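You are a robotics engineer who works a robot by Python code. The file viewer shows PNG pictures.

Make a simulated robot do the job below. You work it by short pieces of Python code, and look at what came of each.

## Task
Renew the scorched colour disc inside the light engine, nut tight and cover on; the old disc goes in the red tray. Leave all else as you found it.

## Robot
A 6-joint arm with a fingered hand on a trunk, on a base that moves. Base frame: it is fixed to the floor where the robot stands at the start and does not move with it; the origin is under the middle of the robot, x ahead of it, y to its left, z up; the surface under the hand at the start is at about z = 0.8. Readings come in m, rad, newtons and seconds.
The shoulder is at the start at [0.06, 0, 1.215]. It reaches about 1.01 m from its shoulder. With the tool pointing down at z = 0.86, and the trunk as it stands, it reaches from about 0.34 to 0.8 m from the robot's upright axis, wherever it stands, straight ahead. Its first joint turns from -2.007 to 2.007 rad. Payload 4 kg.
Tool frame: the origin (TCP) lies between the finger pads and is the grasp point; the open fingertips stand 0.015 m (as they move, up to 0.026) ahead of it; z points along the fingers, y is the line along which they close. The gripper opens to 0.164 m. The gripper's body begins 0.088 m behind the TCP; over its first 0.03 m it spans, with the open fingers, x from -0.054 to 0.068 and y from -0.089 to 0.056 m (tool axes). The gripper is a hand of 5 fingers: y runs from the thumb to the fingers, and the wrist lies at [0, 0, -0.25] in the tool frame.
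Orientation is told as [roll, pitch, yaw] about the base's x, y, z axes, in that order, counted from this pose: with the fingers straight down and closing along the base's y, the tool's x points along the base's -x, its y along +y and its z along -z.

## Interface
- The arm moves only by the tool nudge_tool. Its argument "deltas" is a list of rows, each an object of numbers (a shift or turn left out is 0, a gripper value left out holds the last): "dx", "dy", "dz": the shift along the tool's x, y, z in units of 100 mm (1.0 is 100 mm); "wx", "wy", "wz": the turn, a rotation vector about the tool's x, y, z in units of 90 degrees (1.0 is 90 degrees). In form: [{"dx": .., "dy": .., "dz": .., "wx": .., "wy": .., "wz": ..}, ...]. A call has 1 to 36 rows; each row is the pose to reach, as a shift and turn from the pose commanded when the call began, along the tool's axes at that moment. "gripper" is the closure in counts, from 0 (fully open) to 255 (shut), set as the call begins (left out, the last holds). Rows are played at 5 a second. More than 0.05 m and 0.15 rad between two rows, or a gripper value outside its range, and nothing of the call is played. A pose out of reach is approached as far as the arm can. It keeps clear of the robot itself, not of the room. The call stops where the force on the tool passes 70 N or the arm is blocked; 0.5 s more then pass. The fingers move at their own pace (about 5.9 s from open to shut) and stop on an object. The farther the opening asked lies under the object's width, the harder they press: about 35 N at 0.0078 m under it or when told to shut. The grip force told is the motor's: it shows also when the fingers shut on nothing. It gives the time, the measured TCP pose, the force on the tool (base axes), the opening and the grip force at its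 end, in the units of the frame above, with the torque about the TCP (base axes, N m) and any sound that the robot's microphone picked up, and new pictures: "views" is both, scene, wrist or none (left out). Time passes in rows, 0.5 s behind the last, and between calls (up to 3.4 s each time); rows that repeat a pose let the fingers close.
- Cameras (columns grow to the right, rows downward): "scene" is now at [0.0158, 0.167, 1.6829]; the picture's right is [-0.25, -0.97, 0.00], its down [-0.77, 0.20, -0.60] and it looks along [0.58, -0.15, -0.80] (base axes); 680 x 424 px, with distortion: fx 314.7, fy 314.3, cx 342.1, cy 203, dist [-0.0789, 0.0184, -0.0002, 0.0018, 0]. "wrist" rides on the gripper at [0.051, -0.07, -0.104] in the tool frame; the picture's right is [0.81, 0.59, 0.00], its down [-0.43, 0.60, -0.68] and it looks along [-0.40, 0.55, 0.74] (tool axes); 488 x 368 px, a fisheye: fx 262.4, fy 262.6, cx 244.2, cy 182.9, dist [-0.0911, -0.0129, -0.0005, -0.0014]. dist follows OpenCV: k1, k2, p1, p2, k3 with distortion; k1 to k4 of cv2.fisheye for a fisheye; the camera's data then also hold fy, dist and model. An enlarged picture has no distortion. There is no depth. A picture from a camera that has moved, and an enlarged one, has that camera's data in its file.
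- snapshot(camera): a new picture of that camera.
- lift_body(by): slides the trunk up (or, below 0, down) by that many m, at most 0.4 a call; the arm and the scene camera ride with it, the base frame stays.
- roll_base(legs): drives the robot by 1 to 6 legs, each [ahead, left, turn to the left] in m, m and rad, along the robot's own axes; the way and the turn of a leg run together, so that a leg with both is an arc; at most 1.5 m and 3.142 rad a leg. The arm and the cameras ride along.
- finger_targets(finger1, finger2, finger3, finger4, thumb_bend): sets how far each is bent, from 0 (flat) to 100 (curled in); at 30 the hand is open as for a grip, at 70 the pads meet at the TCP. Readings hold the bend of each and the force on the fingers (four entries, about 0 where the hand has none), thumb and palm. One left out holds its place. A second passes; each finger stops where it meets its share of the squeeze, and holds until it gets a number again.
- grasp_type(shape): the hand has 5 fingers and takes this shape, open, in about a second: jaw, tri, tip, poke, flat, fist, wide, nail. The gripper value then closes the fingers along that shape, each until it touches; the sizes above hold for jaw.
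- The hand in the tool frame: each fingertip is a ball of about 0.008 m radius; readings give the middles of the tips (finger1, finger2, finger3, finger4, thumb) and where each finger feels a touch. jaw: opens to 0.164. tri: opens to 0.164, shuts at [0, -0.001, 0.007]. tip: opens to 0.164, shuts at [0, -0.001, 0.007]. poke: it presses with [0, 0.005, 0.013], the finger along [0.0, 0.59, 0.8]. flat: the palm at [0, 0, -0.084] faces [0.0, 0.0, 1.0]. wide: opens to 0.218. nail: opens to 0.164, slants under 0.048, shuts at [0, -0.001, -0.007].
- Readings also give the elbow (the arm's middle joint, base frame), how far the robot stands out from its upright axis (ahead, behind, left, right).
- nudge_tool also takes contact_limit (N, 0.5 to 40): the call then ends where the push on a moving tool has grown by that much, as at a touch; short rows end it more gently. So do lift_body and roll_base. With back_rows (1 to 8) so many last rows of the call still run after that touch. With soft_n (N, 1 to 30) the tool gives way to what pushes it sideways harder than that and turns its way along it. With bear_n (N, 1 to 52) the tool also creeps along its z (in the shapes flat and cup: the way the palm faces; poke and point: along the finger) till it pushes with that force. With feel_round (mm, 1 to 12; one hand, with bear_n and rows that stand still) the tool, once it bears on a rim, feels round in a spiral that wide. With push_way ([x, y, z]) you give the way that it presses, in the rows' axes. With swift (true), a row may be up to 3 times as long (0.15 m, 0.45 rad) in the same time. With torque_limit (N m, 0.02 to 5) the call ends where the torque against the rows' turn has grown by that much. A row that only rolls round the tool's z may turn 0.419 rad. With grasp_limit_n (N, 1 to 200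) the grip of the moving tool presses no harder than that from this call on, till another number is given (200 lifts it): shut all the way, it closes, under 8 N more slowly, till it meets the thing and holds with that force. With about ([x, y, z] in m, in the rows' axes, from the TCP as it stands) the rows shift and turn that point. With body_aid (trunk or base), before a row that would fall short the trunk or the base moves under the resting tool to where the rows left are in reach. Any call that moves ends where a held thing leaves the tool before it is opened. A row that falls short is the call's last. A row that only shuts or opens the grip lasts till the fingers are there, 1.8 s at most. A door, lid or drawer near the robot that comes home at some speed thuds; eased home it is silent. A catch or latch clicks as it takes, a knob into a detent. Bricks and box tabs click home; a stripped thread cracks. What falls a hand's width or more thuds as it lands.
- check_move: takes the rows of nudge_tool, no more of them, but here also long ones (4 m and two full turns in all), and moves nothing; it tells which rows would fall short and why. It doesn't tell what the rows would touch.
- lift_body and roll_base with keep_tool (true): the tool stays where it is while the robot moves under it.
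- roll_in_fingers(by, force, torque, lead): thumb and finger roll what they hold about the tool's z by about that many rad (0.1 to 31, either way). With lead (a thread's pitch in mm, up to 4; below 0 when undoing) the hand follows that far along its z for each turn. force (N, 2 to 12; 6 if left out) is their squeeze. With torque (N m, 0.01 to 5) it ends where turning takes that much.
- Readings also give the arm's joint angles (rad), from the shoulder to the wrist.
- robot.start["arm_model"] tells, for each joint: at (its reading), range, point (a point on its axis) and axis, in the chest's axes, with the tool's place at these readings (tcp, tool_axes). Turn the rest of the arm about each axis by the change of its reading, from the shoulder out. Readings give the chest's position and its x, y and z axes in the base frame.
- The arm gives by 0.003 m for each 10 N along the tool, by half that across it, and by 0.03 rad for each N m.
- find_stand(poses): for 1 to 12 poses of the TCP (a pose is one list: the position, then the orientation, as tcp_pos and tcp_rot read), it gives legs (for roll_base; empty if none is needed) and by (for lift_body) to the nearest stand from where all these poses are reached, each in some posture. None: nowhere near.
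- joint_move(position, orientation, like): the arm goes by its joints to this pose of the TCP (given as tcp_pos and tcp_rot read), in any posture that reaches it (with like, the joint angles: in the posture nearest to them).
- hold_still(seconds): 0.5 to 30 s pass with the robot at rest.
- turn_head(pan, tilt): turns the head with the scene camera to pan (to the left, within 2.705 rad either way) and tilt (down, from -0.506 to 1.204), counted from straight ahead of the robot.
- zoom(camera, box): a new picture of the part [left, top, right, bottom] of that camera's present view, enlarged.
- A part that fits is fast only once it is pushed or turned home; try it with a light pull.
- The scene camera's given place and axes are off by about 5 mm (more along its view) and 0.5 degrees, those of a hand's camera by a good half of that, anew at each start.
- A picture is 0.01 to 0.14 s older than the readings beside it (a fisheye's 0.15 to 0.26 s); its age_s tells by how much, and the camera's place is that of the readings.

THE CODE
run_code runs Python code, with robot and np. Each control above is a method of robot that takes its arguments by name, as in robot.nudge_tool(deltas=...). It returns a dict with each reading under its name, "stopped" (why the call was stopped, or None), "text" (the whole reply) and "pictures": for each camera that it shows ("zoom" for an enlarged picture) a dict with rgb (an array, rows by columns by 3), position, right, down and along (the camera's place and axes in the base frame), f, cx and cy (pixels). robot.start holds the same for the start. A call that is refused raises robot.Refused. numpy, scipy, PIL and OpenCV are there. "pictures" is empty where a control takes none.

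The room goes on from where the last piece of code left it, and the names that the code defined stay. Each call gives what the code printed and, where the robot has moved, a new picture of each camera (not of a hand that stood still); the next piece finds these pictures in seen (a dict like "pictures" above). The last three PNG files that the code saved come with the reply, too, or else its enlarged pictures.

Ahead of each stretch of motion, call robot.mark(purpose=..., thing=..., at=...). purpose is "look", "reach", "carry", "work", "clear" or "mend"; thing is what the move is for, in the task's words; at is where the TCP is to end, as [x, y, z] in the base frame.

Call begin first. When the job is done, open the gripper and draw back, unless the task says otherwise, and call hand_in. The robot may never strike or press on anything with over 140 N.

Request:
begin()

```text
The code runs in /workdir/runs/start0.
time_s: 0.0
tcp_pos: [0.5051, -0.1004, 0.99]
tcp_rot: [0.0, 0.002, 0.001]
force: [-0.2, 0.5, 1.2]
torque: [0.0, 0.0, 0.03]
width: 0.1638
grasp_force: 0.0
shape: jaw
bend: [30.0, 30.0, 30.0, 30.0, 30.0]
finger forces: [0.0, 0.0, 0.1, 0.0, 0.1, 0.0]
fingertips: [[0.085, -0.0273, 0.0076], [0.053, 0.0727, 0.0077], [-0.0531, 0.0728, 0.0076], [-0.0845, -0.0276, 0.0068], [0.0003, -0.0898, 0.0068]]
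joint angles: [0.222, 0.379, 0.0, 2.072, 0.0, 0.689, -1.792]
elbow: [0.2235, -0.0348, 1.5261]
trunk travel left (down, up): [-0.743, 0.247]
robot x, y, heading: [0.0014, -0.0006, -0.001]
stands out: [0.601, 0.308, 0.308, 0.308]
chest position: [0.0013, 0.0005, 1.2139]
chest axes: [[1.0, 0.0, -0.0013], [0.0, 1.0, -0.0005], [0.0013, 0.0005, 1.0]]
head pan, tilt: [-0.257, 0.929]
at 0 s; pictures: scene, wrist
```

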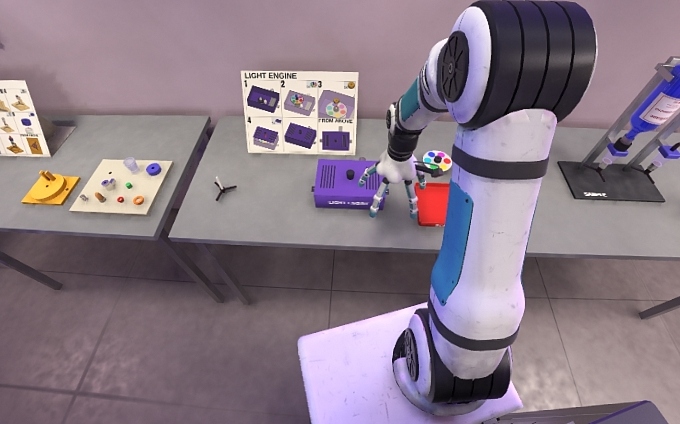

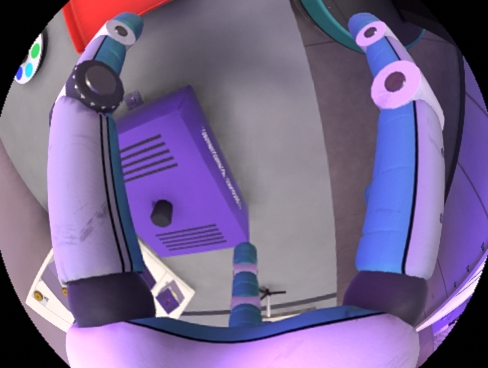

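```python
from PIL import Image
import os
print(robot.start.keys())
print(robot.start['arm_model'])
def sv(p,name):
    Image.fromarray(p['rgb']).save(name)
def Z(cam,box,name):
    r=robot.zoom(camera=cam,box=box); p=r['pictures']['zoom']; sv(p,name); return p
z1=Z('scene',[235,62,365,162],'z1.png')
z2=Z('scene',[300,140,400,220],'z2.png')
z3=Z('scene',[390,140,490,235],'z3.png')
print({k:(v if k!='rgb' else v.shape) for k,v in z1.items()})
print({k:(v if k!='rgb' else v.shape) for k,v in robot.start['pictures']['scene'].items()})
print({k:(v if k!='rgb' else v.shape) for k,v in robot.start['pictures']['wrist'].items()})
```

```text
dict_keys(['stopped', 'text', 'time_s', 'tcp_pos', 'tcp_rot', 'force', 'torque', 'width', 'grasp_force', 'shape', 'bend', 'finger forces', 'fingertips', 'joint angles', 'elbow', 'trunk travel left (down, up)', 'robot x, y, heading', 'stands out', 'chest position', 'chest axes', 'head pan, tilt', 'pictures', 'arm_model'])
{'at': [0.22183, 0.37961, 0.0, 2.07188, 0.0, 0.68993, -1.79263], 'range': [[-1.95477, 1.95477], [-0.31416, 2.70526], [0.0, 0.0], [0.03491, 2.56563], [-2.86234, 2.86234], [-1.41372, 1.41372], [-3.00197, 3.00197]], 'point': [[0.0586, -0.0005, -0.0996], [0.0585, -0.0006, 0.0004], [0.0966, -0.0092, 0.0987], [0.2209, -0.0374, 0.3138], [0.3306, -0.0621, 0.239], [0.5016, -0.1005, 0.0272], [0.5017, -0.1005, -0.0428]], 'axis': [[0.0013, 0.0005, -1.0], [0.22, 0.9755, 0.0007], [0.0, 0.0, 0.0], [0.22, 0.9755, 0.0007], [0.622, -0.1397, -0.7704], [0.22, 0.9755, 0.0008], [0.0016, 0.0004, -1.0]], 'slides': [False, False, False, False, False, False, False], 'tcp': [0.502, -0.1004, -0.2228], 'tool_axes': [[-1.0, 0.0, -0.0016], [0.0, 1.0, 0.0004], [0.0016, 0.0004, -1.0]]}
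{'position': array([0.0158, 0.167 , 1.6829]), 'right': array([-2.530e-01, -9.675e-01,  8.000e-04]), 'down': array([-0.7749,  0.2022, -0.5988]), 'along': array([ 0.5792, -0.1521, -0.8009]), 'f': 1284.3, 'cx': 517.1, 'cy': 590.9, 'age_s': 0.073, 'rgb': (423, 680, 3)}
{'position': array([0.0158, 0.167 , 1.6829]), 'right': array([-2.530e-01, -9.675e-01,  8.000e-04]), 'down': array([-0.7749,  0.2022, -0.5988]), 'along': array([ 0.5792, -0.1521, -0.8009]), 'f': 314.7, 'cx': 342.1, 'cy': 203.0, 'fy': 314.3, 'dist': array([-0.0789,  0.0184, -0.0002,  0.0018,  0.    ]), 'model': 'radial', 'age_s': 0.073, 'rgb': (424, 680, 3)}
{'position': array([ 0.4553, -0.1701,  1.0943]), 'right': array([-8.088e-01,  5.880e-01,  1.000e-04]), 'down': array([0.4333, 0.5958, 0.6762]), 'along': array([ 0.3975,  0.547 , -0.7368]), 'f': 262.4, 'cx': 244.2, 'cy': 182.9, 'fy': 262.6, 'dist': array([-0.0911, -0.0129, -0.0005, -0.0014]), 'model': 'fisheye', 'age_s': 0.242, 'rgb': (368, 488, 3)}
at 0 s; pictures: z1.png, z2.png, z3.png
```

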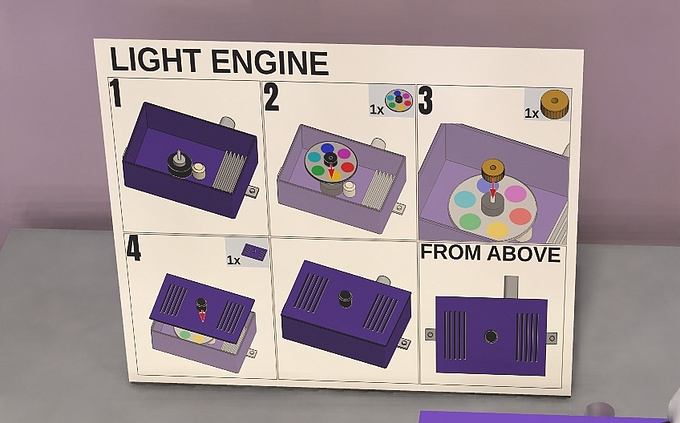

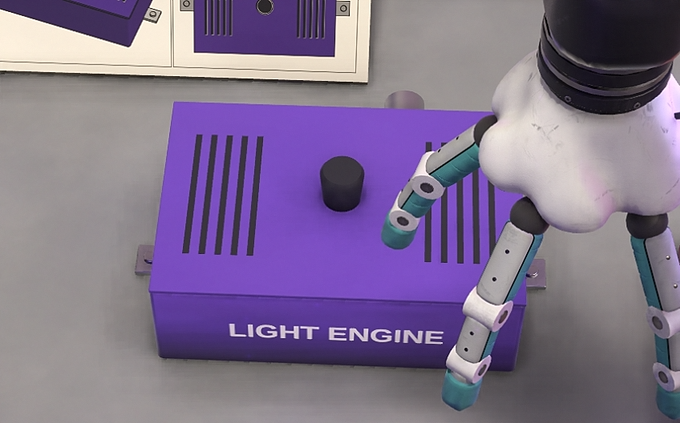

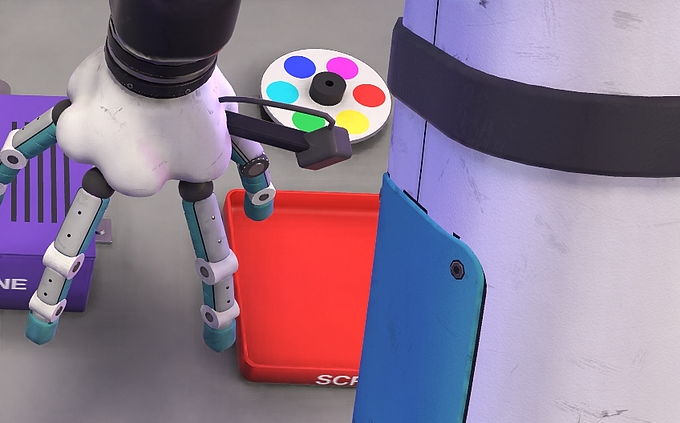

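```python
a=Z('scene',[242,78,284,118],'z1.png')
b=Z('scene',[280,78,322,118],'z2.png')
c=Z('scene',[316,78,360,120],'z3.png')
```

```text
at 0 s; pictures: z1.png, z2.png, z3.png
```

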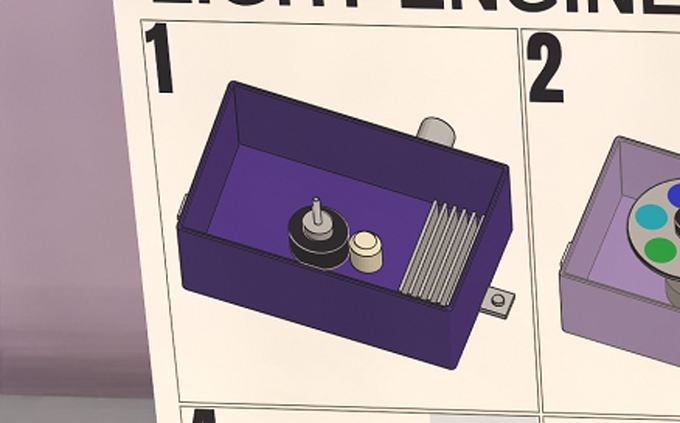

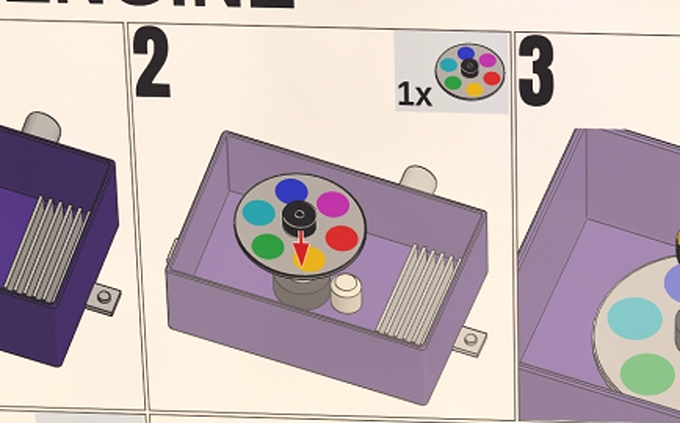

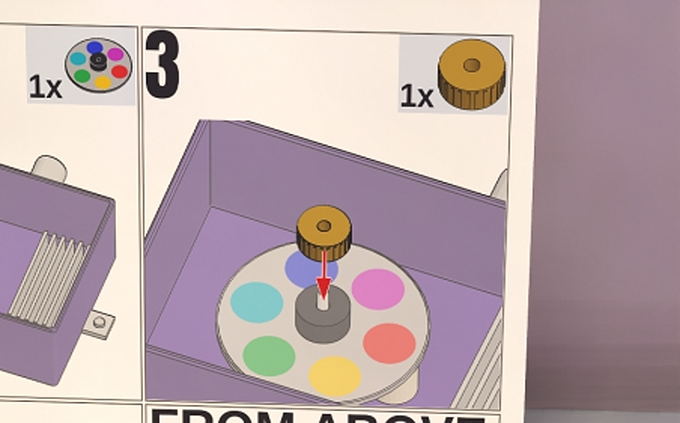

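```python
zd=Z('scene',[417,145,457,175],'z4.png')
b=Z('scene',[200,165,250,205],'z5.png')
zw=Z('wrist',[100,70,270,270],'z6.png')
```

```text
at 0 s; pictures: z4.png, z5.png, z6.png
```

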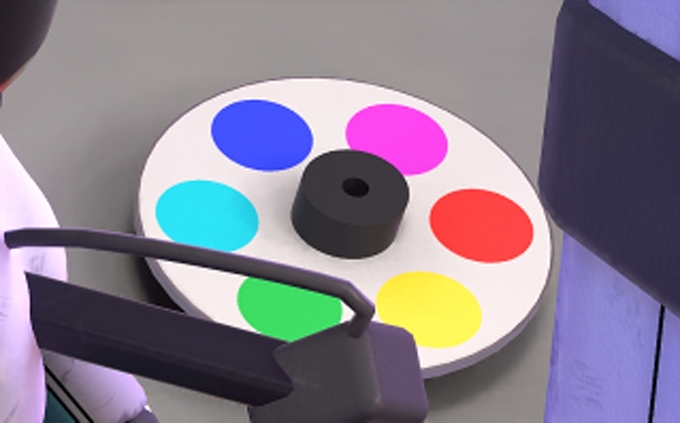

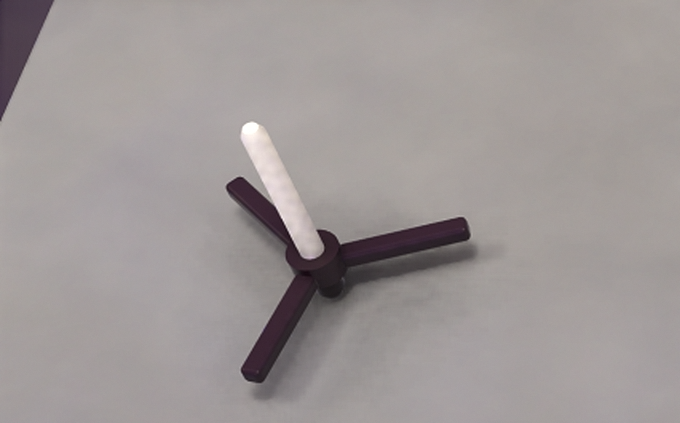

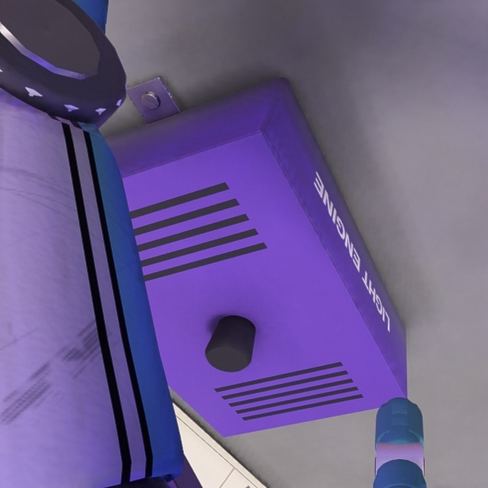

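```python
import cv2
from scipy.spatial.transform import Rotation as Rot
np.set_printoptions(precision=4,suppress=True,linewidth=150)
def camR(p): 
    M=np.array([p['right'],p['down'],p['along']],float).T
    U,_,Vt=np.linalg.svd(M); return U@Vt
def Kof(p): return np.array([[p['f'],0,p['cx']],[0,p.get('fy',p['f']),p['cy']],[0,0,1.]])
def ray(p,u,v):
    K=Kof(p); pt=np.array([[[u,v]]],float)
    m=p.get('model')
    if m=='fisheye': n=cv2.fisheye.undistortPoints(pt,K,np.array(p['dist'],float))[0,0]
    elif m=='radial': n=cv2.undistortPoints(pt,K,np.array(p['dist'],float))[0,0]
    else: n=np.array([(u-K[0,2])/K[0,0],(v-K[1,2])/K[1,1]])
    d=camR(p)@np.array([n[0],n[1],1.]); return np.array(p['position'],float),d/np.linalg.norm(d)
def onz(p,u,v,z):
    o,d=ray(p,u,v); return o+d*(z-o[2])/d[2]
def proj(p,X):
    X=np.atleast_2d(X).astype(float); c=(X-np.array(p['position']))@camR(p); K=Kof(p); m=p.get('model')
    if m=='fisheye': return cv2.fisheye.projectPoints(c[None],np.zeros(3),np.zeros(3),K,np.array(p['dist'],float))[0][0]
    return cv2.projectPoints(c,np.zeros(3),np.zeros(3),K,np.array(p['dist'],float) if m=='radial' else None)[0][:,0]
def tri(*obs):
    A=np.zeros((3,3));b=np.zeros(3);rs=[]
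    for p,u,v in obs:
        o,d=ray(p,u,v);P=np.eye(3)-np.outer(d,d);A+=P;b+=P@o;rs.append((o,P))
    X=np.linalg.solve(A,b); return X,[round(float(np.linalg.norm(P@(X-o))),4) for o,P in rs]
print({k:(v if k!='rgb' else v.shape) for k,v in zw.items()})
print('knob top',tri((z2,342,169),(zw,228,351)))
print('near left top',tri((z2,149,291),(zw,406,402)))
print('far left top',tri((z2,174,102),(zw,225,436)))
print('near right bottom',tri((z2,513,370),(zw,285,78)))
print('screw',tri((z2,534,274),(zw,150,100)))
for z in (0.86,0.87,0.88): print(z,[onz(z2,*q,z) for q in [(149,291),(174,102),(527,303),(342,198)]],onz(zw,261,131,z))
for z in (0.79,0.8,0.81): print(z,[onz(z2,*q,z) for q in [(160,357),(513,370)]],onz(zw,285,78,z))
print('disc',onz(zd,355,187,0.82),onz(zd,139,210,0.805),onz(zd,552,240,0.805))
print('tray',[onz(z3,*q,0.82) for q in [(226,191),(241,375)]])
S=robot.start['pictures']['scene']
print('table',[onz(S,*q,0.8) for q in [(168,237),(221,115),(400,248),(600,256),(222,190),(248,153),(354,156)]])
```

```text
{'position': array([ 0.4553, -0.1701,  1.0943]), 'right': array([-0.8088,  0.588 ,  0.0001]), 'down': array([0.4333, 0.5958, 0.6762]), 'along': array([ 0.3975,  0.547 , -0.7368]), 'f': 503.3, 'cx': 396.6, 'cy': 281.3, 'age_s': 0.242, 'rgb': (488, 488, 3)}
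knob top (array([ 0.6881, -0.0378,  0.9013]), [0.0096, 0.0096])
near left top (array([0.6445, 0.0959, 0.8796]), [0.0057, 0.0057])
far left top (array([0.7982, 0.0494, 0.8781]), [0.0078, 0.0078])
near right bottom (array([ 0.5663, -0.1213,  0.8278]), [0.0051, 0.0051])
screw (array([ 0.6327, -0.1572,  0.8317]), [0.0056, 0.0056])
0.86 [array([0.6673, 0.0937, 0.86  ]), array([0.8265, 0.0435, 0.86  ]), array([ 0.5978, -0.1346,  0.86  ]), array([ 0.7119, -0.0455,  0.86  ])] [ 0.5766 -0.1175  0.86  ]
0.87 [array([0.6593, 0.0946, 0.87  ]), array([0.8167, 0.045 , 0.87  ]), array([ 0.5907, -0.1309,  0.87  ]), array([ 0.7034, -0.0429,  0.87  ])] [ 0.5714 -0.1198  0.87  ]
0.88 [array([0.6514, 0.0955, 0.88  ]), array([0.8068, 0.0465, 0.88  ]), array([ 0.5836, -0.1273,  0.88  ]), array([ 0.6949, -0.0403,  0.88  ])] [ 0.5663 -0.122   0.88  ]
0.79 [array([0.6659, 0.0916, 0.79  ]), array([ 0.5964, -0.1325,  0.79  ])] [ 0.5764 -0.1171  0.79  ]
0.8 [array([0.6586, 0.0924, 0.8   ]), array([ 0.5899, -0.1292,  0.8   ])] [ 0.5724 -0.1188  0.8   ]
0.81 [array([0.6513, 0.0933, 0.81  ]), array([ 0.5834, -0.1258,  0.81  ])] [ 0.5684 -0.1206  0.81  ]
disc [ 0.7557 -0.4108  0.82  ] [ 0.7755 -0.3583  0.805 ] [ 0.7356 -0.4651  0.805 ]
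tray [array([ 0.6627, -0.275 ,  0.82  ]), array([ 0.4921, -0.2161,  0.82  ])]
table [array([0.6638, 0.5951, 0.8   ]), array([1.2759, 0.4052, 0.8   ]), array([ 0.4351, -0.1333,  0.8   ]), array([ 0.2349, -0.7552,  0.8   ]), array([0.823 , 0.4101, 0.8   ]), array([0.993 , 0.3021, 0.8   ]), array([ 0.8671, -0.1049,  0.8   ])]
at 0 s; pictures: none, as the robot has not moved
```

```python
from PIL import ImageDraw
R0=np.diag([-1.,1,-1])
def Rof(rpy): return Rot.from_euler('xyz',rpy).as_matrix()@R0
def tips_base(r): return np.array(r['tcp_pos'])+np.array(r['fingertips'])@Rof(r['tcp_rot']).T
def overlay(p,pts,name,rad=None,lines=None):
    im=Image.fromarray(p['rgb']).convert('RGB'); d=ImageDraw.Draw(im)
    for X in pts:
        u,v=proj(p,X)[0]; d.line([u-4,v,u+4,v],fill=(255,255,0)); d.line([u,v-4,u,v+4],fill=(255,255,0))
        if rad:
            o=np.array(X)-p['position']; o/=np.linalg.norm(o); a=np.cross(o,[0,0,1.]); a/=np.linalg.norm(a); b=np.cross(o,a)
            t=np.linspace(0,2*np.pi,40); q=proj(p,np.array(X)+rad*(np.outer(np.cos(t),a)+np.outer(np.sin(t),b))); d.line([tuple(x) for x in q],fill=(255,255,0))
    for L in lines or []:
        d.line([tuple(x) for x in proj(p,np.array(L))],fill=(0,255,0))
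    im.save(name)
st=robot.start
zh=Z('scene',[350,165,440,222],'z1.png')
overlay(zh,tips_base(st),'z1.png',0.008)
overlay(st['pictures']['wrist'],tips_base(st),'z2.png',0.008)
zwd=Z('wrist',[0,10,90,100],'z3.png')
print(robot.find_stand(poses=[[0.68,-0.04,0.86,0,0,0],[0.745,-0.405,0.815,0,0,0],[0.745,-0.405,0.93,0,0,0],[0.68,0.24,0.82,0,0,0],[0.55,-0.32,0.82,0,0,0]]))
```

```text
{'stopped': None, 'text': 'legs: [[0.225, -0.075, 0.0]]\nby: 0.0', 'legs': [[0.225, -0.075, 0.0]], 'by': 0.0, 'pictures': {}}
at 0 s; pictures: scene, wrist, z1.png, z2.png, z3.png
```

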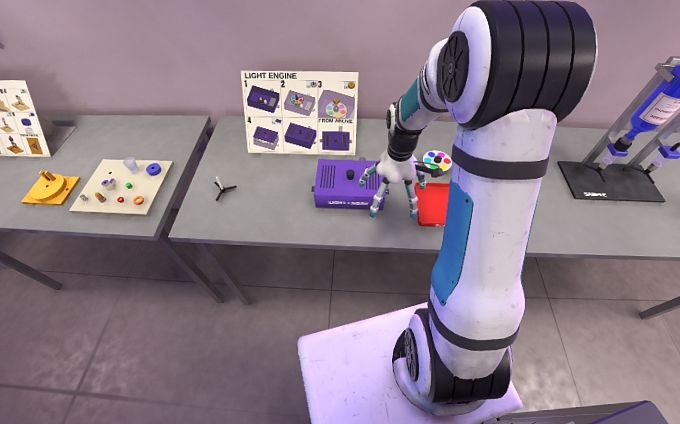

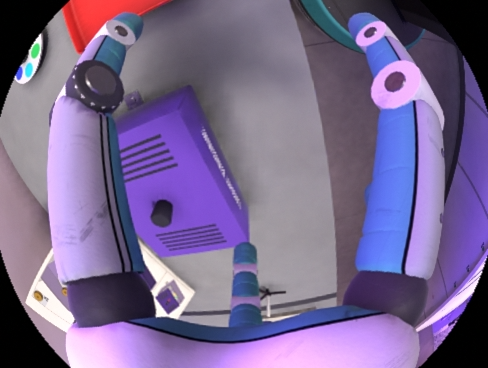

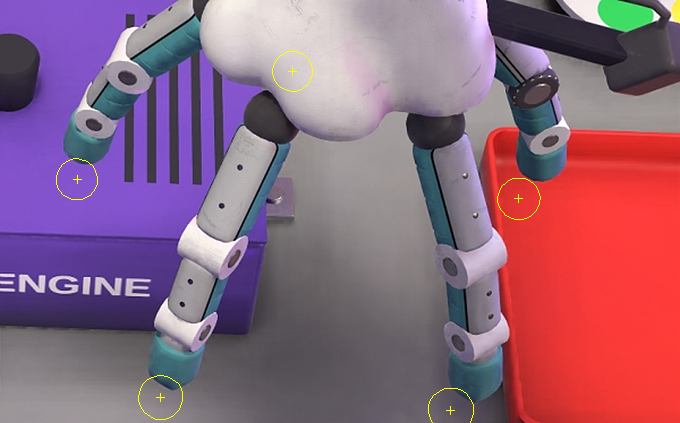

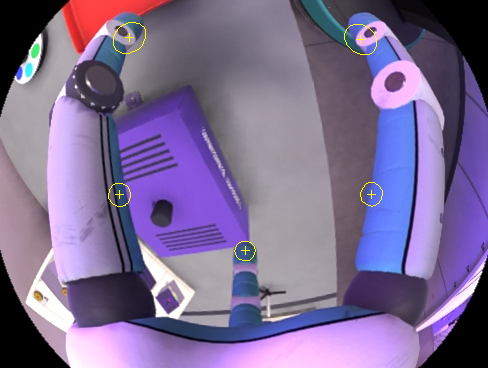

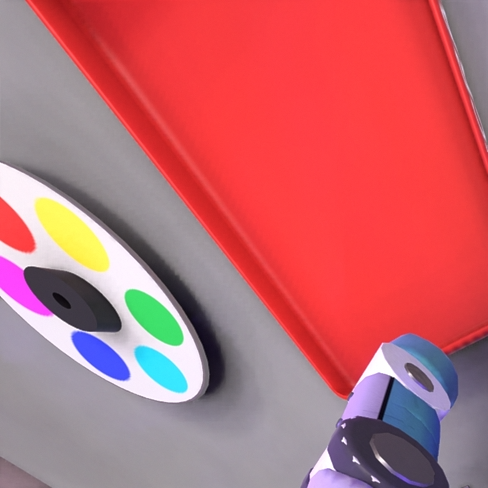

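```python
W=st['pictures']['wrist']
for z in (0,0.15,0.3,0.4): print(z,[onz(W,*q,z) for q in [(300,5),(320,32),(355,50),(420,40)]])
print('disc',tri((zd,355,187),(zwd,62,300)), onz(zwd,62,300,0.82))
print('tray corner',tri((z3,226,191),(zwd,340,398)))
f1=Z('wrist',[90,0,170,80],'z1.png'); overlay(f1,tips_base(st)[[4]],'z1.png',0.008)
f2=Z('wrist',[280,0,430,100],'z2.png'); overlay(f2,tips_base(st)[[0]],'z2.png',0.008)
f3=Z('wrist',[205,220,285,300],'z3.png'); overlay(f3,tips_base(st)[[2]],'z3.png',0.008)
```

```text
0 [array([ 0.2791, -0.0232,  0.    ]), array([0.2753, 0.1293, 0.    ]), array([0.1676, 0.2804, 0.    ]), array([-0.2582,  0.3706,  0.    ])]
0.15 [array([ 0.3032, -0.0433,  0.15  ]), array([0.3   , 0.0883, 0.15  ]), array([0.207 , 0.2186, 0.15  ]), array([-0.1604,  0.2965,  0.15  ])]
0.3 [array([ 0.3274, -0.0635,  0.3   ]), array([0.3246, 0.0472, 0.3   ]), array([0.2465, 0.1569, 0.3   ]), array([-0.0626,  0.2224,  0.3   ])]
0.4 [array([ 0.3435, -0.0769,  0.4   ]), array([0.3411, 0.0199, 0.4   ]), array([0.2728, 0.1157, 0.4   ]), array([0.0026, 0.173 , 0.4   ])]
disc (array([ 0.8323, -0.475 ,  0.7271]), [0.0035, 0.0035]) [ 0.7347 -0.3994  0.82  ]
tray corner (array([ 0.604 , -0.241 ,  0.8878]), [0.0068, 0.0068])
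at 0 s; pictures: z1.png, z2.png, z3.png
```

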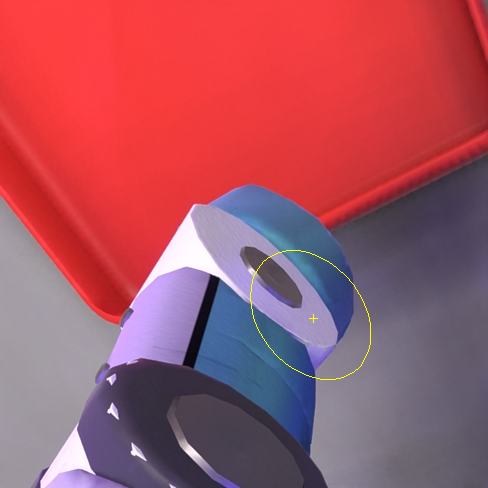

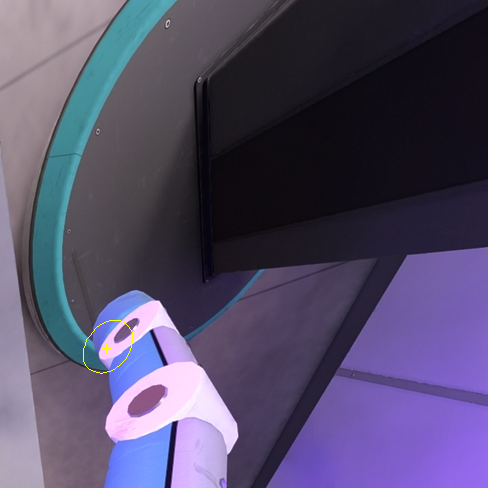

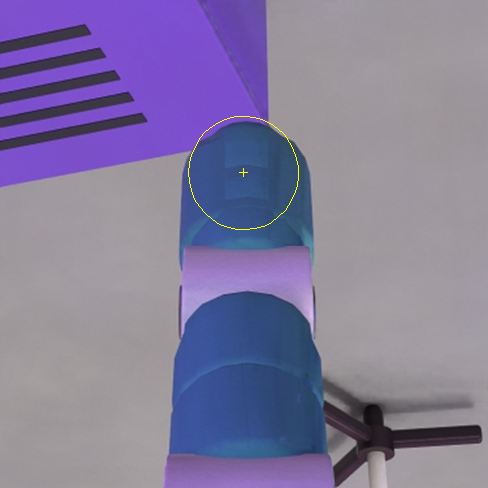

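```python
last=st
def show(r,keys=('stopped','time_s','tcp_pos','tcp_rot','force','torque','width','grasp_force','finger forces')):
    print({k:r.get(k) for k in keys})
robot.mark(purpose='reach',thing='cover of the light engine',at=[0.625,-0.10,0.99])
last=robot.roll_base(legs=[[0.12,0,0]])
print(last['text'])
sB=Z('scene',[290,140,420,260],'z1.png')
wB=Z('wrist',[130,40,350,260],'z2.png'); stB=last
```

```text
time_s: 1.8
tcp_pos: [0.6265, -0.0983, 0.9902]
tcp_rot: [-0.001, 0.004, 0.001]
force: [-0.2, 0.4, 0.8]
torque: [0.02, 0.02, 0.01]
width: 0.1638
grasp_force: 0.1
shape: jaw
bend: [30.0, 30.0, 30.0, 30.0, 30.0]
finger forces: [0.0, 0.0, 0.0, 0.0, 0.1, 0.0]
fingertips: [[0.085, -0.0273, 0.0076], [0.053, 0.0727, 0.0077], [-0.0531, 0.0728, 0.0076], [-0.0845, -0.0276, 0.0068], [0.0003, -0.0898, 0.0068]]
joint angles: [0.222, 0.38, 0.0, 2.072, -0.002, 0.691, -1.792]
elbow: [0.3441, -0.0371, 1.5277]
trunk travel left (down, up): [-0.743, 0.247]
robot x, y, heading: [0.1194, 0.0001, 0.003]
stands out: [0.601, 0.317, 0.308, 0.308]
chest position: [0.1232, 0.0003, 1.2141]
chest axes: [[1.0, 0.0, -0.0016], [0.0, 1.0, -0.0005], [0.0016, 0.0005, 1.0]]
head pan, tilt: [-0.257, 0.927]
at 2 s; pictures: scene, wrist, z1.png, z2.png
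```

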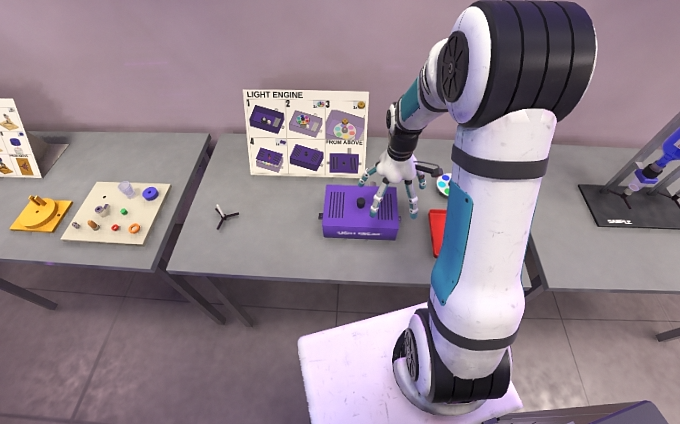

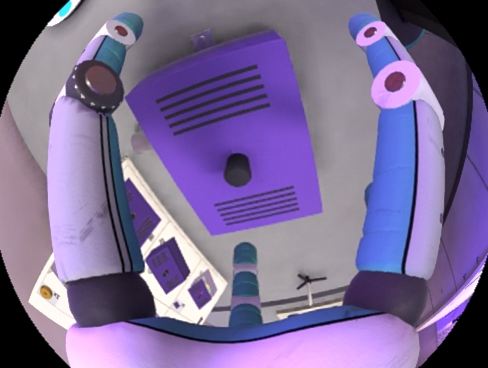

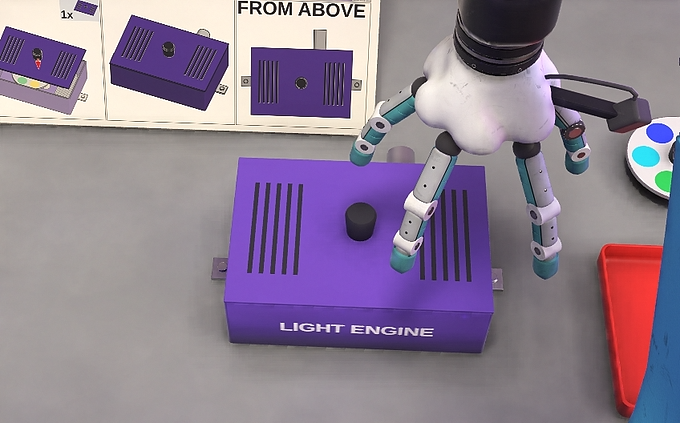

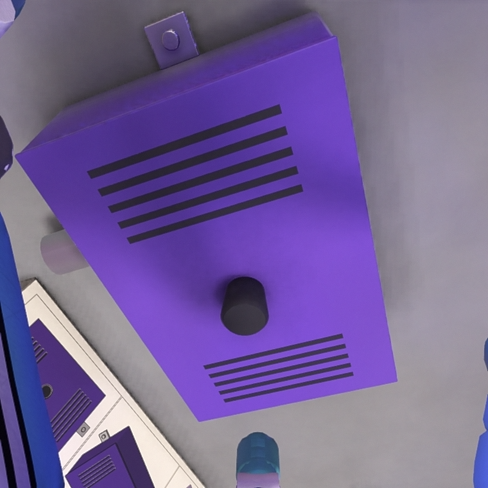

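```python
print('knob top',tri((wB,244,313),(zw,228,351)))
print('NL',tri((wB,397,381),(zw,406,402)))
print('FL',tri((wB,199,421),(zw,225,436)))
print('NR',tri((wB,337,38),(zw,261,131)))
print('NRb',tri((wB,315,13),(zw,285,78)))
print('screw',tri((wB,171,41),(zw,150,100)))
print('slot',tri((wB,281,108),(zw,228,186)),tri((wB,303,188),(zw,266,246)),tri((wB,343,336),(zw,342,364)),tri((wB,204,367),(zw,215,391)))
for z in (0.875,0.88,0.885):
    C=np.array([onz(wB,*q,z) for q in [(397,381),(199,421),(15,155),(337,38)]]); print(z,C,C.mean(0),np.linalg.norm(C-np.roll(C,1,0),axis=1))
    C=np.array([onz(sB,*q,z) for q in [(224,302),(239,158),(485,166),(494,312)]]); print(z,C,C.mean(0),np.linalg.norm(C-np.roll(C,1,0),axis=1))
print(onz(wB,220,313,0.9)-onz(wB,268,313,0.9))
```

```text
knob top (array([ 0.6822, -0.0357,  0.8937]), [0.0004, 0.0004])
NL (array([0.6407, 0.0967, 0.8748]), [0.0006, 0.0006])
FL (array([0.7965, 0.0534, 0.8699]), [0.0008, 0.0008])
NR (array([ 0.5706, -0.12  ,  0.8717]), [0.0001, 0.0001])
NRb (array([ 0.5728, -0.1195,  0.7989]), [0.0008, 0.0008])
screw (array([ 0.6433, -0.157 ,  0.8053]), [0.0001, 0.0001])
slot (array([ 0.6048, -0.1104,  0.8737]), [0.0008, 0.0008]) (array([ 0.6171, -0.0719,  0.8741]), [0.0007, 0.0007]) (array([0.6514, 0.0342, 0.8733]), [0.0007, 0.0007]) (array([0.7463, 0.0016, 0.8749]), [0.001, 0.001])
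0.875 [[ 0.6405  0.0956  0.875 ]
 [ 0.7909  0.0471  0.875 ]
 [ 0.7213 -0.17    0.875 ]
 [ 0.5707 -0.1206  0.875 ]] [ 0.6809 -0.037   0.875 ] [0.2273 0.158  0.228  0.1585]
0.875 [[ 0.6524  0.0947  0.875 ]
 [ 0.8083  0.0455  0.875 ]
 [ 0.7395 -0.1788  0.875 ]
 [ 0.5836 -0.1285  0.875 ]] [ 0.696  -0.0418  0.875 ] [0.2336 0.1634 0.2346 0.1638]
0.88 [[ 0.6391  0.0895  0.88  ]
 [ 0.786   0.0421  0.88  ]
 [ 0.718  -0.17    0.88  ]
 [ 0.5708 -0.1218  0.88  ]] [ 0.6785 -0.04    0.88  ] [0.2221 0.1544 0.2228 0.1549]
0.88 [[ 0.6492  0.0951  0.88  ]
 [ 0.8041  0.0463  0.88  ]
 [ 0.7358 -0.1766  0.88  ]
 [ 0.5809 -0.1267  0.88  ]] [ 0.6925 -0.0405  0.88  ] [0.2321 0.1624 0.2332 0.1628]
0.885 [[ 0.6376  0.0834  0.885 ]
 [ 0.7811  0.0372  0.885 ]
 [ 0.7147 -0.1701  0.885 ]
 [ 0.5709 -0.1229  0.885 ]] [ 0.6761 -0.0431  0.885 ] [0.2169 0.1508 0.2176 0.1513]
0.885 [[ 0.6461  0.0956  0.885 ]
 [ 0.8     0.047   0.885 ]
 [ 0.7321 -0.1745  0.885 ]
 [ 0.5781 -0.1249  0.885 ]] [ 0.689  -0.0392  0.885 ] [0.2307 0.1614 0.2317 0.1617]
[ 0.022 -0.016  0.   ]
at 2 s; pictures: none, as the robot has not moved
```

```python
def pose(r=None):
    r=r or last; return np.array(r['tcp_pos']),Rof(r['tcp_rot'])
def mkrow(p0,Rc,p,Rt):
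    d=Rc.T@(p-p0)/0.1; w=Rot.from_matrix(Rc.T@Rt).as_rotvec()/(np.pi/2)
    return dict(dx=float(d[0]),dy=float(d[1]),dz=float(d[2]),wx=float(w[0]),wy=float(w[1]),wz=float(w[2]))
def plan(wps,rpy=None,step=0.03,n=None,rnd=0.03,hold=0,rot_from=0.0,rot_to=1.0):
    p0,Rc=pose(); P=[p0]+[np.array(w,float) for w in wps]
    pts=[P[0]]
    for i in range(1,len(P)-1):
        a,b,c=P[i-1],P[i],P[i+1]; la,lc=np.linalg.norm(a-b),np.linalg.norm(c-b)
        A=b+(a-b)/la*min(rnd,la/2); C=b+(c-b)/lc*min(rnd,lc/2)
        for t in np.linspace(0,1,12): pts.append((1-t)**2*A+2*t*(1-t)*b+t*t*C)
    pts.append(P[-1]); pts=np.array(pts); s=np.r_[0,np.cumsum(np.linalg.norm(np.diff(pts,axis=0),axis=1))]
    Rt=Rc if rpy is None else Rof(rpy); rv=Rot.from_matrix(Rc.T@Rt).as_rotvec()
    N=int(max(n or 0,np.ceil(1.3*s[-1]/step),np.ceil(1.3*np.linalg.norm(rv)/0.13/(rot_to-rot_from)),2))
    t=np.arange(1,N+1)/N; e=0.5*t+0.5*(3*t*t-2*t**3)
    rows=[]
    for f in e:
        p=np.array([np.interp(f*s[-1],s,pts[:,k]) for k in range(3)])
        g=np.clip((f-rot_from)/(rot_to-rot_from),0,1)
        rows.append(mkrow(p0,Rc,p,Rc@Rot.from_rotvec(rv*g).as_matrix()))
    return rows+[rows[-1]]*hold
def go(wps,rpy=None,step=0.03,n=None,rnd=0.03,hold=0,rot_from=0.0,rot_to=1.0,**kw):
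    global last
    rows=plan(wps,rpy,step,n,rnd,hold,rot_from,rot_to)
    last=robot.nudge_tool(deltas=rows,**kw); show(last)
    ex=[l for l in last['text'].split('\n') if l.split(':')[0] not in st]
    if ex: print(ex)
    return last
LOG={}
def Z(cam,box,name):
    r=robot.zoom(camera=cam,box=[int(round(b)) for b in box]); p=r['pictures']['zoom']; p['cam']=cam; p['tcp']=pose(); p['rd']={k:last[k] for k in last if k not in('pictures',)}
    if name: sv(p,name)
    return p
YAW=-0.31
robot.mark(purpose='reach',thing='cover knob',at=[0.6815,-0.036,0.897])
go([[0.6815,-0.036,0.965],[0.6815,-0.036,0.935]],[0,0,YAW],n=16,gripper=170)
print(last['fingertips'],last['bend'])
wC=Z('wrist',[164,70,324,230],'z1.png'); sC=Z('scene',[320,165,410,235],'z2.png')
```

```text
{'stopped': None, 'time_s': 6.0, 'tcp_pos': [0.6796, -0.0382, 0.9362], 'tcp_rot': [-0.001, 0.0, -0.31], 'force': [0.7, -1.0, 0.5], 'torque': [0.0, -0.02, 0.01], 'width': 0.0537, 'grasp_force': 0.0, 'finger forces': [0.0, 0.0, 0.0, 0.1, 0.0, 0.1]}
["joints allow a turn about the tool's z of: [4.363, -1.571]"]
[[0.0348, -0.0107, 0.0076], [0.0209, 0.0285, 0.0071], [-0.0207, 0.0285, 0.0077], [-0.0342, -0.0113, 0.0068], [-0.0005, -0.0357, 0.0072]] [57.0, 57.0, 57.0, 57.0, 57.0]
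at 6 s; pictures: scene, wrist, z1.png, z2.png
```

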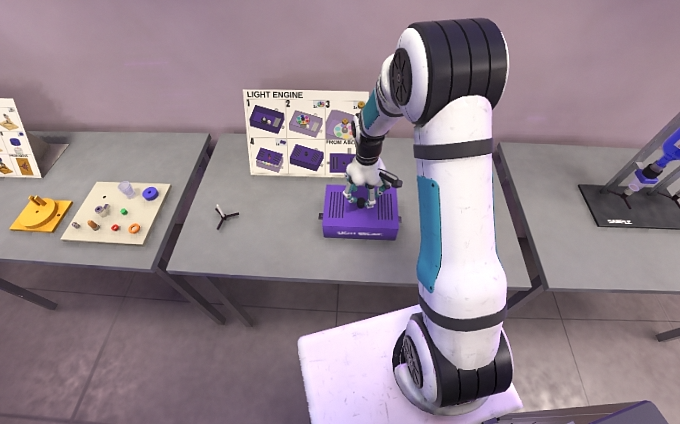

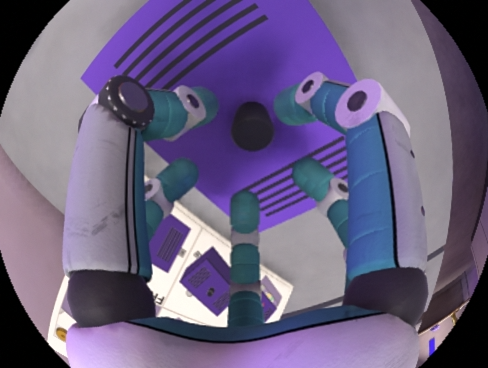

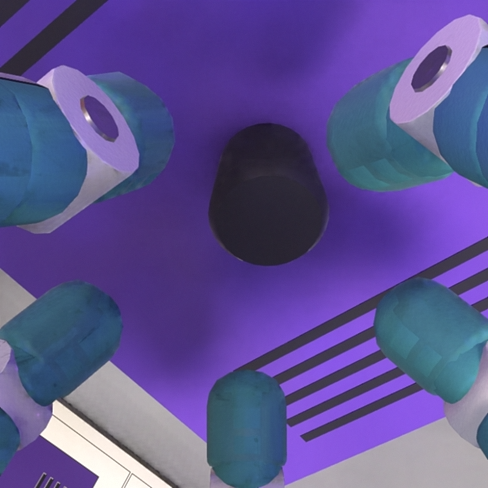

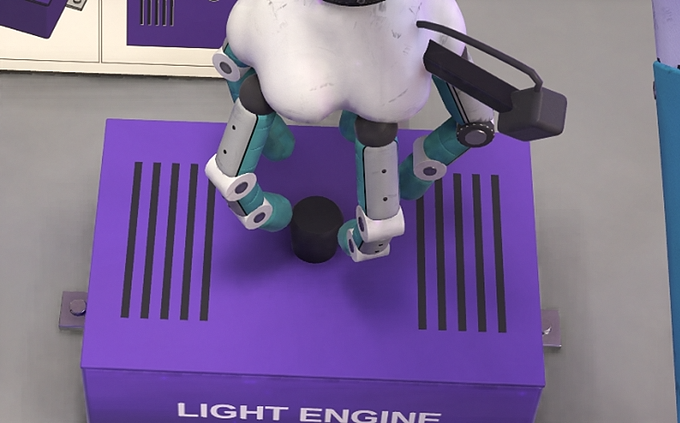

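```python
def circ(c,r,n=60):
    t=np.linspace(0,2*np.pi,n); return np.array(c)+r*np.c_[np.cos(t),np.sin(t),0*t]
X,e=tri((wB,244,313),(zw,228,351),(wC,268.5,219)); print(X,e)
print(tri((wB,244,313),(wC,268.5,219)))
print('slot',tri((wC,302,438),(wB,224,401),(zw,243,419)))
overlay(wC,tips_base(last),'z1.png',0.008,[circ(X,0.014),circ(X-[0,0,0.02],0.013)])
overlay(sC,tips_base(last),'z2.png',0.008,[circ(X,0.014)])
print(wC['position'],(np.array(wC['position'])-pose()[0])@pose()[1], camR(wC).T@pose()[1])
print(last['text'])
```

```text
[ 0.6839 -0.0322  0.891 ] [0.0017, 0.0019, 0.0033]
(array([ 0.693 , -0.0212,  0.8716]), [0.0008, 0.0008])
slot (array([0.7593, 0.0425, 0.8735]), [0.0028, 0.0019, 0.0011])
[ 0.6108 -0.0892  1.0406] [ 0.05   -0.0697 -0.1043] [[ 0.8098  0.5867  0.0004]
 [-0.4313  0.5957 -0.6776]
 [-0.3978  0.5485  0.7355]]
time_s: 6.0
tcp_pos: [0.6796, -0.0382, 0.9362]
tcp_rot: [-0.001, 0.0, -0.31]
force: [0.7, -1.0, 0.5]
torque: [0.0, -0.02, 0.01]
width: 0.0537
grasp_force: 0.0
shape: jaw
bend: [57.0, 57.0, 57.0, 57.0, 57.0]
finger forces: [0.0, 0.0, 0.0, 0.1, 0.0, 0.1]
fingertips: [[0.0348, -0.0107, 0.0076], [0.0209, 0.0285, 0.0071], [-0.0207, 0.0285, 0.0077], [-0.0342, -0.0113, 0.0068], [-0.0005, -0.0357, 0.0072]]
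joint angles: [0.077, 0.579, 0.0, 1.922, 0.0, 0.639, -1.337]
elbow: [0.4051, -0.0161, 1.4882]
joints allow a turn about the tool's z of: [4.363, -1.571]
trunk travel left (down, up): [-0.743, 0.247]
robot x, y, heading: [0.1194, 0.0001, 0.003]
stands out: [0.625, 0.318, 0.308, 0.308]
chest position: [0.1232, 0.0006, 1.2141]
chest axes: [[1.0, 0.0, -0.0016], [0.0, 1.0, -0.0007], [0.0016, 0.0007, 1.0]]
head pan, tilt: [-0.257, 0.929]
at 6 s; pictures: z1.png, z2.png
```

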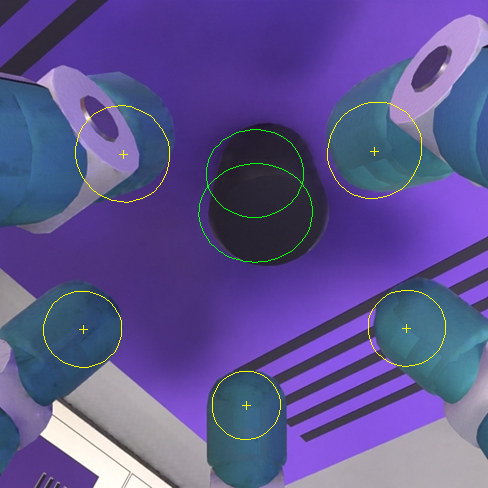

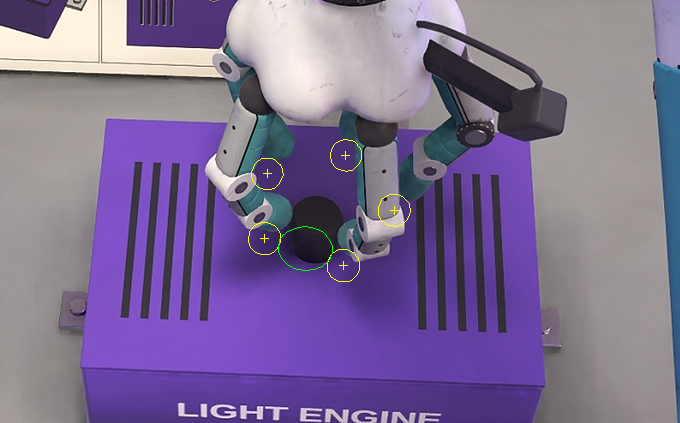

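```python
for z in (0.891,0.894,0.897): print(onz(wC,268.5,219,z), np.linalg.norm(onz(wC,208,215,z)-onz(wC,329,215,z)))
K=onz(wC,268.5,218,0.894)
robot.mark(purpose='reach',thing='cover knob',at=[K[0],K[1],0.8925])
go([[K[0],K[1],0.92],[K[0],K[1],0.8925]],None,step=0.012,contact_limit=5)
wD=Z('wrist',[164,100,324,260],'z1.png'); sD=Z('scene',[330,175,400,235],'z2.png')
p,Rc=pose(); overlay(wD,tips_base(last),'z1.png',0.008,[circ([p[0],p[1],0.894],0.014)])
```

```text
[ 0.6828 -0.029   0.891 ] 0.02984821686109261
[ 0.6814 -0.0302  0.894 ] 0.029249656362541333
[ 0.6799 -0.0315  0.897 ] 0.028651095863989975
{'stopped': None, 'time_s': 8.2, 'tcp_pos': [0.6804, -0.0299, 0.8935], 'tcp_rot': [-0.001, 0.0, -0.31], 'force': [-0.3, -0.4, -0.1], 'torque': [0.01, -0.04, 0.0], 'width': 0.0537, 'grasp_force': 0.1, 'finger forces': [0.0, 0.0, 0.0, 0.1, 0.0, 0.1]}
["joints allow a turn about the tool's z of: [4.189, -1.571]"]
at 8 s; pictures: scene, wrist, z2.png, z1.png
```

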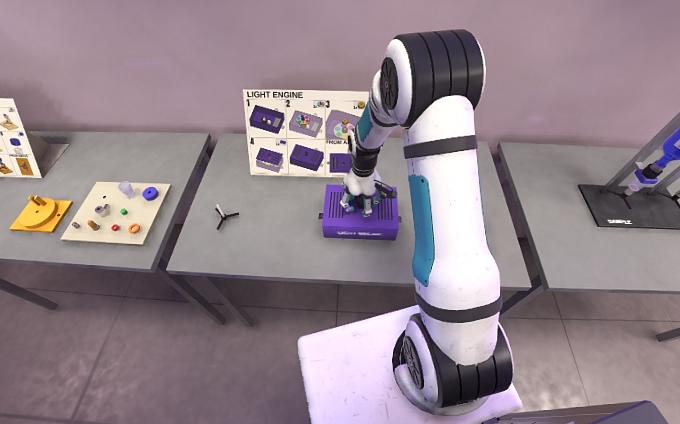

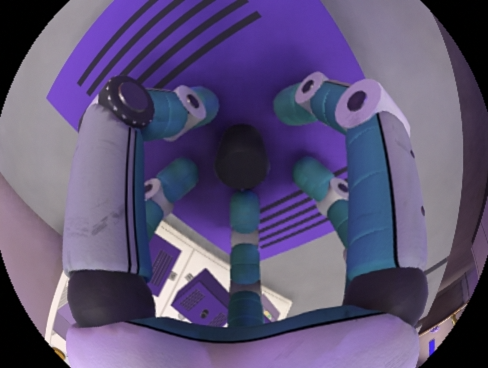

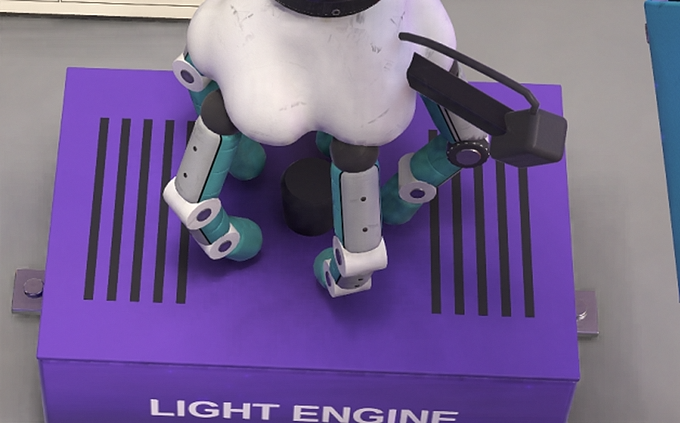

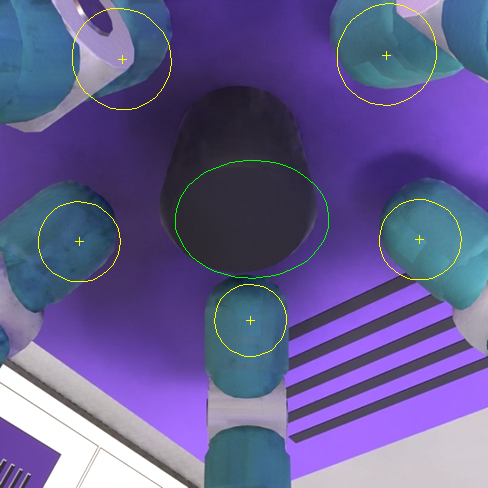

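```python
def cit(p,r): 
    t,Rc=pose(r); return (np.array(p['position'])-t)@Rc, Rc.T@camR(p)
for p_,r_ in [(zw,st),(wB,stB),(wC,wC['rd']),(wD,wD['rd']),(seen['wrist'],last)]:
    a,b=cit(p_,r_); print(a,b.T.ravel())
r=robot.snapshot(camera='wrist'); print(r['text'],r.keys(),r['pictures']['wrist']['position'],wD['position'],seen['wrist']['position'])
wD2=Z('wrist',[164,100,324,260],'z1.png'); print(wD2['position'],wD2['f'],wD2['cx'],wD2['cy'],wC['f'],wC['cx'],wC['cy'])
overlay(wD2,tips_base(last),'z1.png',0.008,[circ([p[0],p[1],0.894],0.014)])
```

```text
[ 0.0501 -0.0697 -0.1042] [ 0.8083  0.5888  0.0015 -0.4325  0.5954 -0.677  -0.3995  0.5466  0.7359]
[ 0.0511 -0.0729 -0.1036] [ 0.8083  0.5888  0.0021 -0.4318  0.5953 -0.6776 -0.4002  0.5468  0.7354]
[ 0.05   -0.0697 -0.1043] [ 0.8098  0.5867  0.0004 -0.4313  0.5957 -0.6776 -0.3978  0.5485  0.7355]
[ 0.0496 -0.0707 -0.1025] [ 0.8087  0.5882 -0.0009 -0.4335  0.5949 -0.6769 -0.3977  0.5477  0.7361]
[ 0.0496 -0.0707 -0.1025] [ 0.8087  0.5882 -0.0009 -0.4335  0.5949 -0.6769 -0.3977  0.5477  0.7361]
taken dict_keys(['stopped', 'text', 'taken', 'pictures']) [ 0.6116 -0.082   0.9961] [ 0.6116 -0.082   0.9961] [ 0.6116 -0.082   0.9961]
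[ 0.6116 -0.082   0.9961] 732.2 244.5 253.5 700.2 244.4 349.5
at 8 s; pictures: z1.png
```

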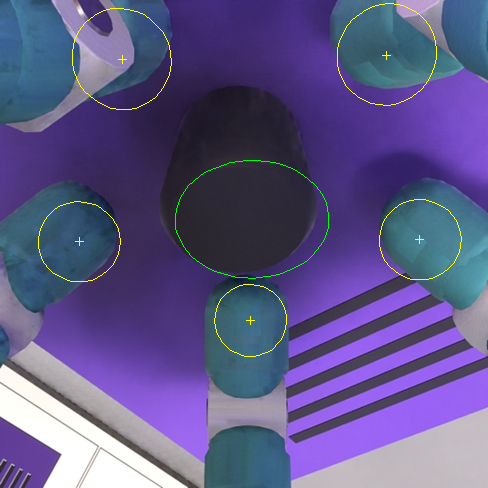

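```python
wD3=Z('wrist',[40,0,290,130],'z1.png'); wD4=Z('wrist',[220,140,370,270],'z2.png')
im=Image.fromarray(wD2['rgb']); a=np.array(im).astype(float); a=np.clip((a-15)*4,0,255).astype(np.uint8); Image.fromarray(a).resize((976,976),Image.BICUBIC).save('z3.png')
```

```text
at 8 s; pictures: z1.png, z2.png, z3.png
```

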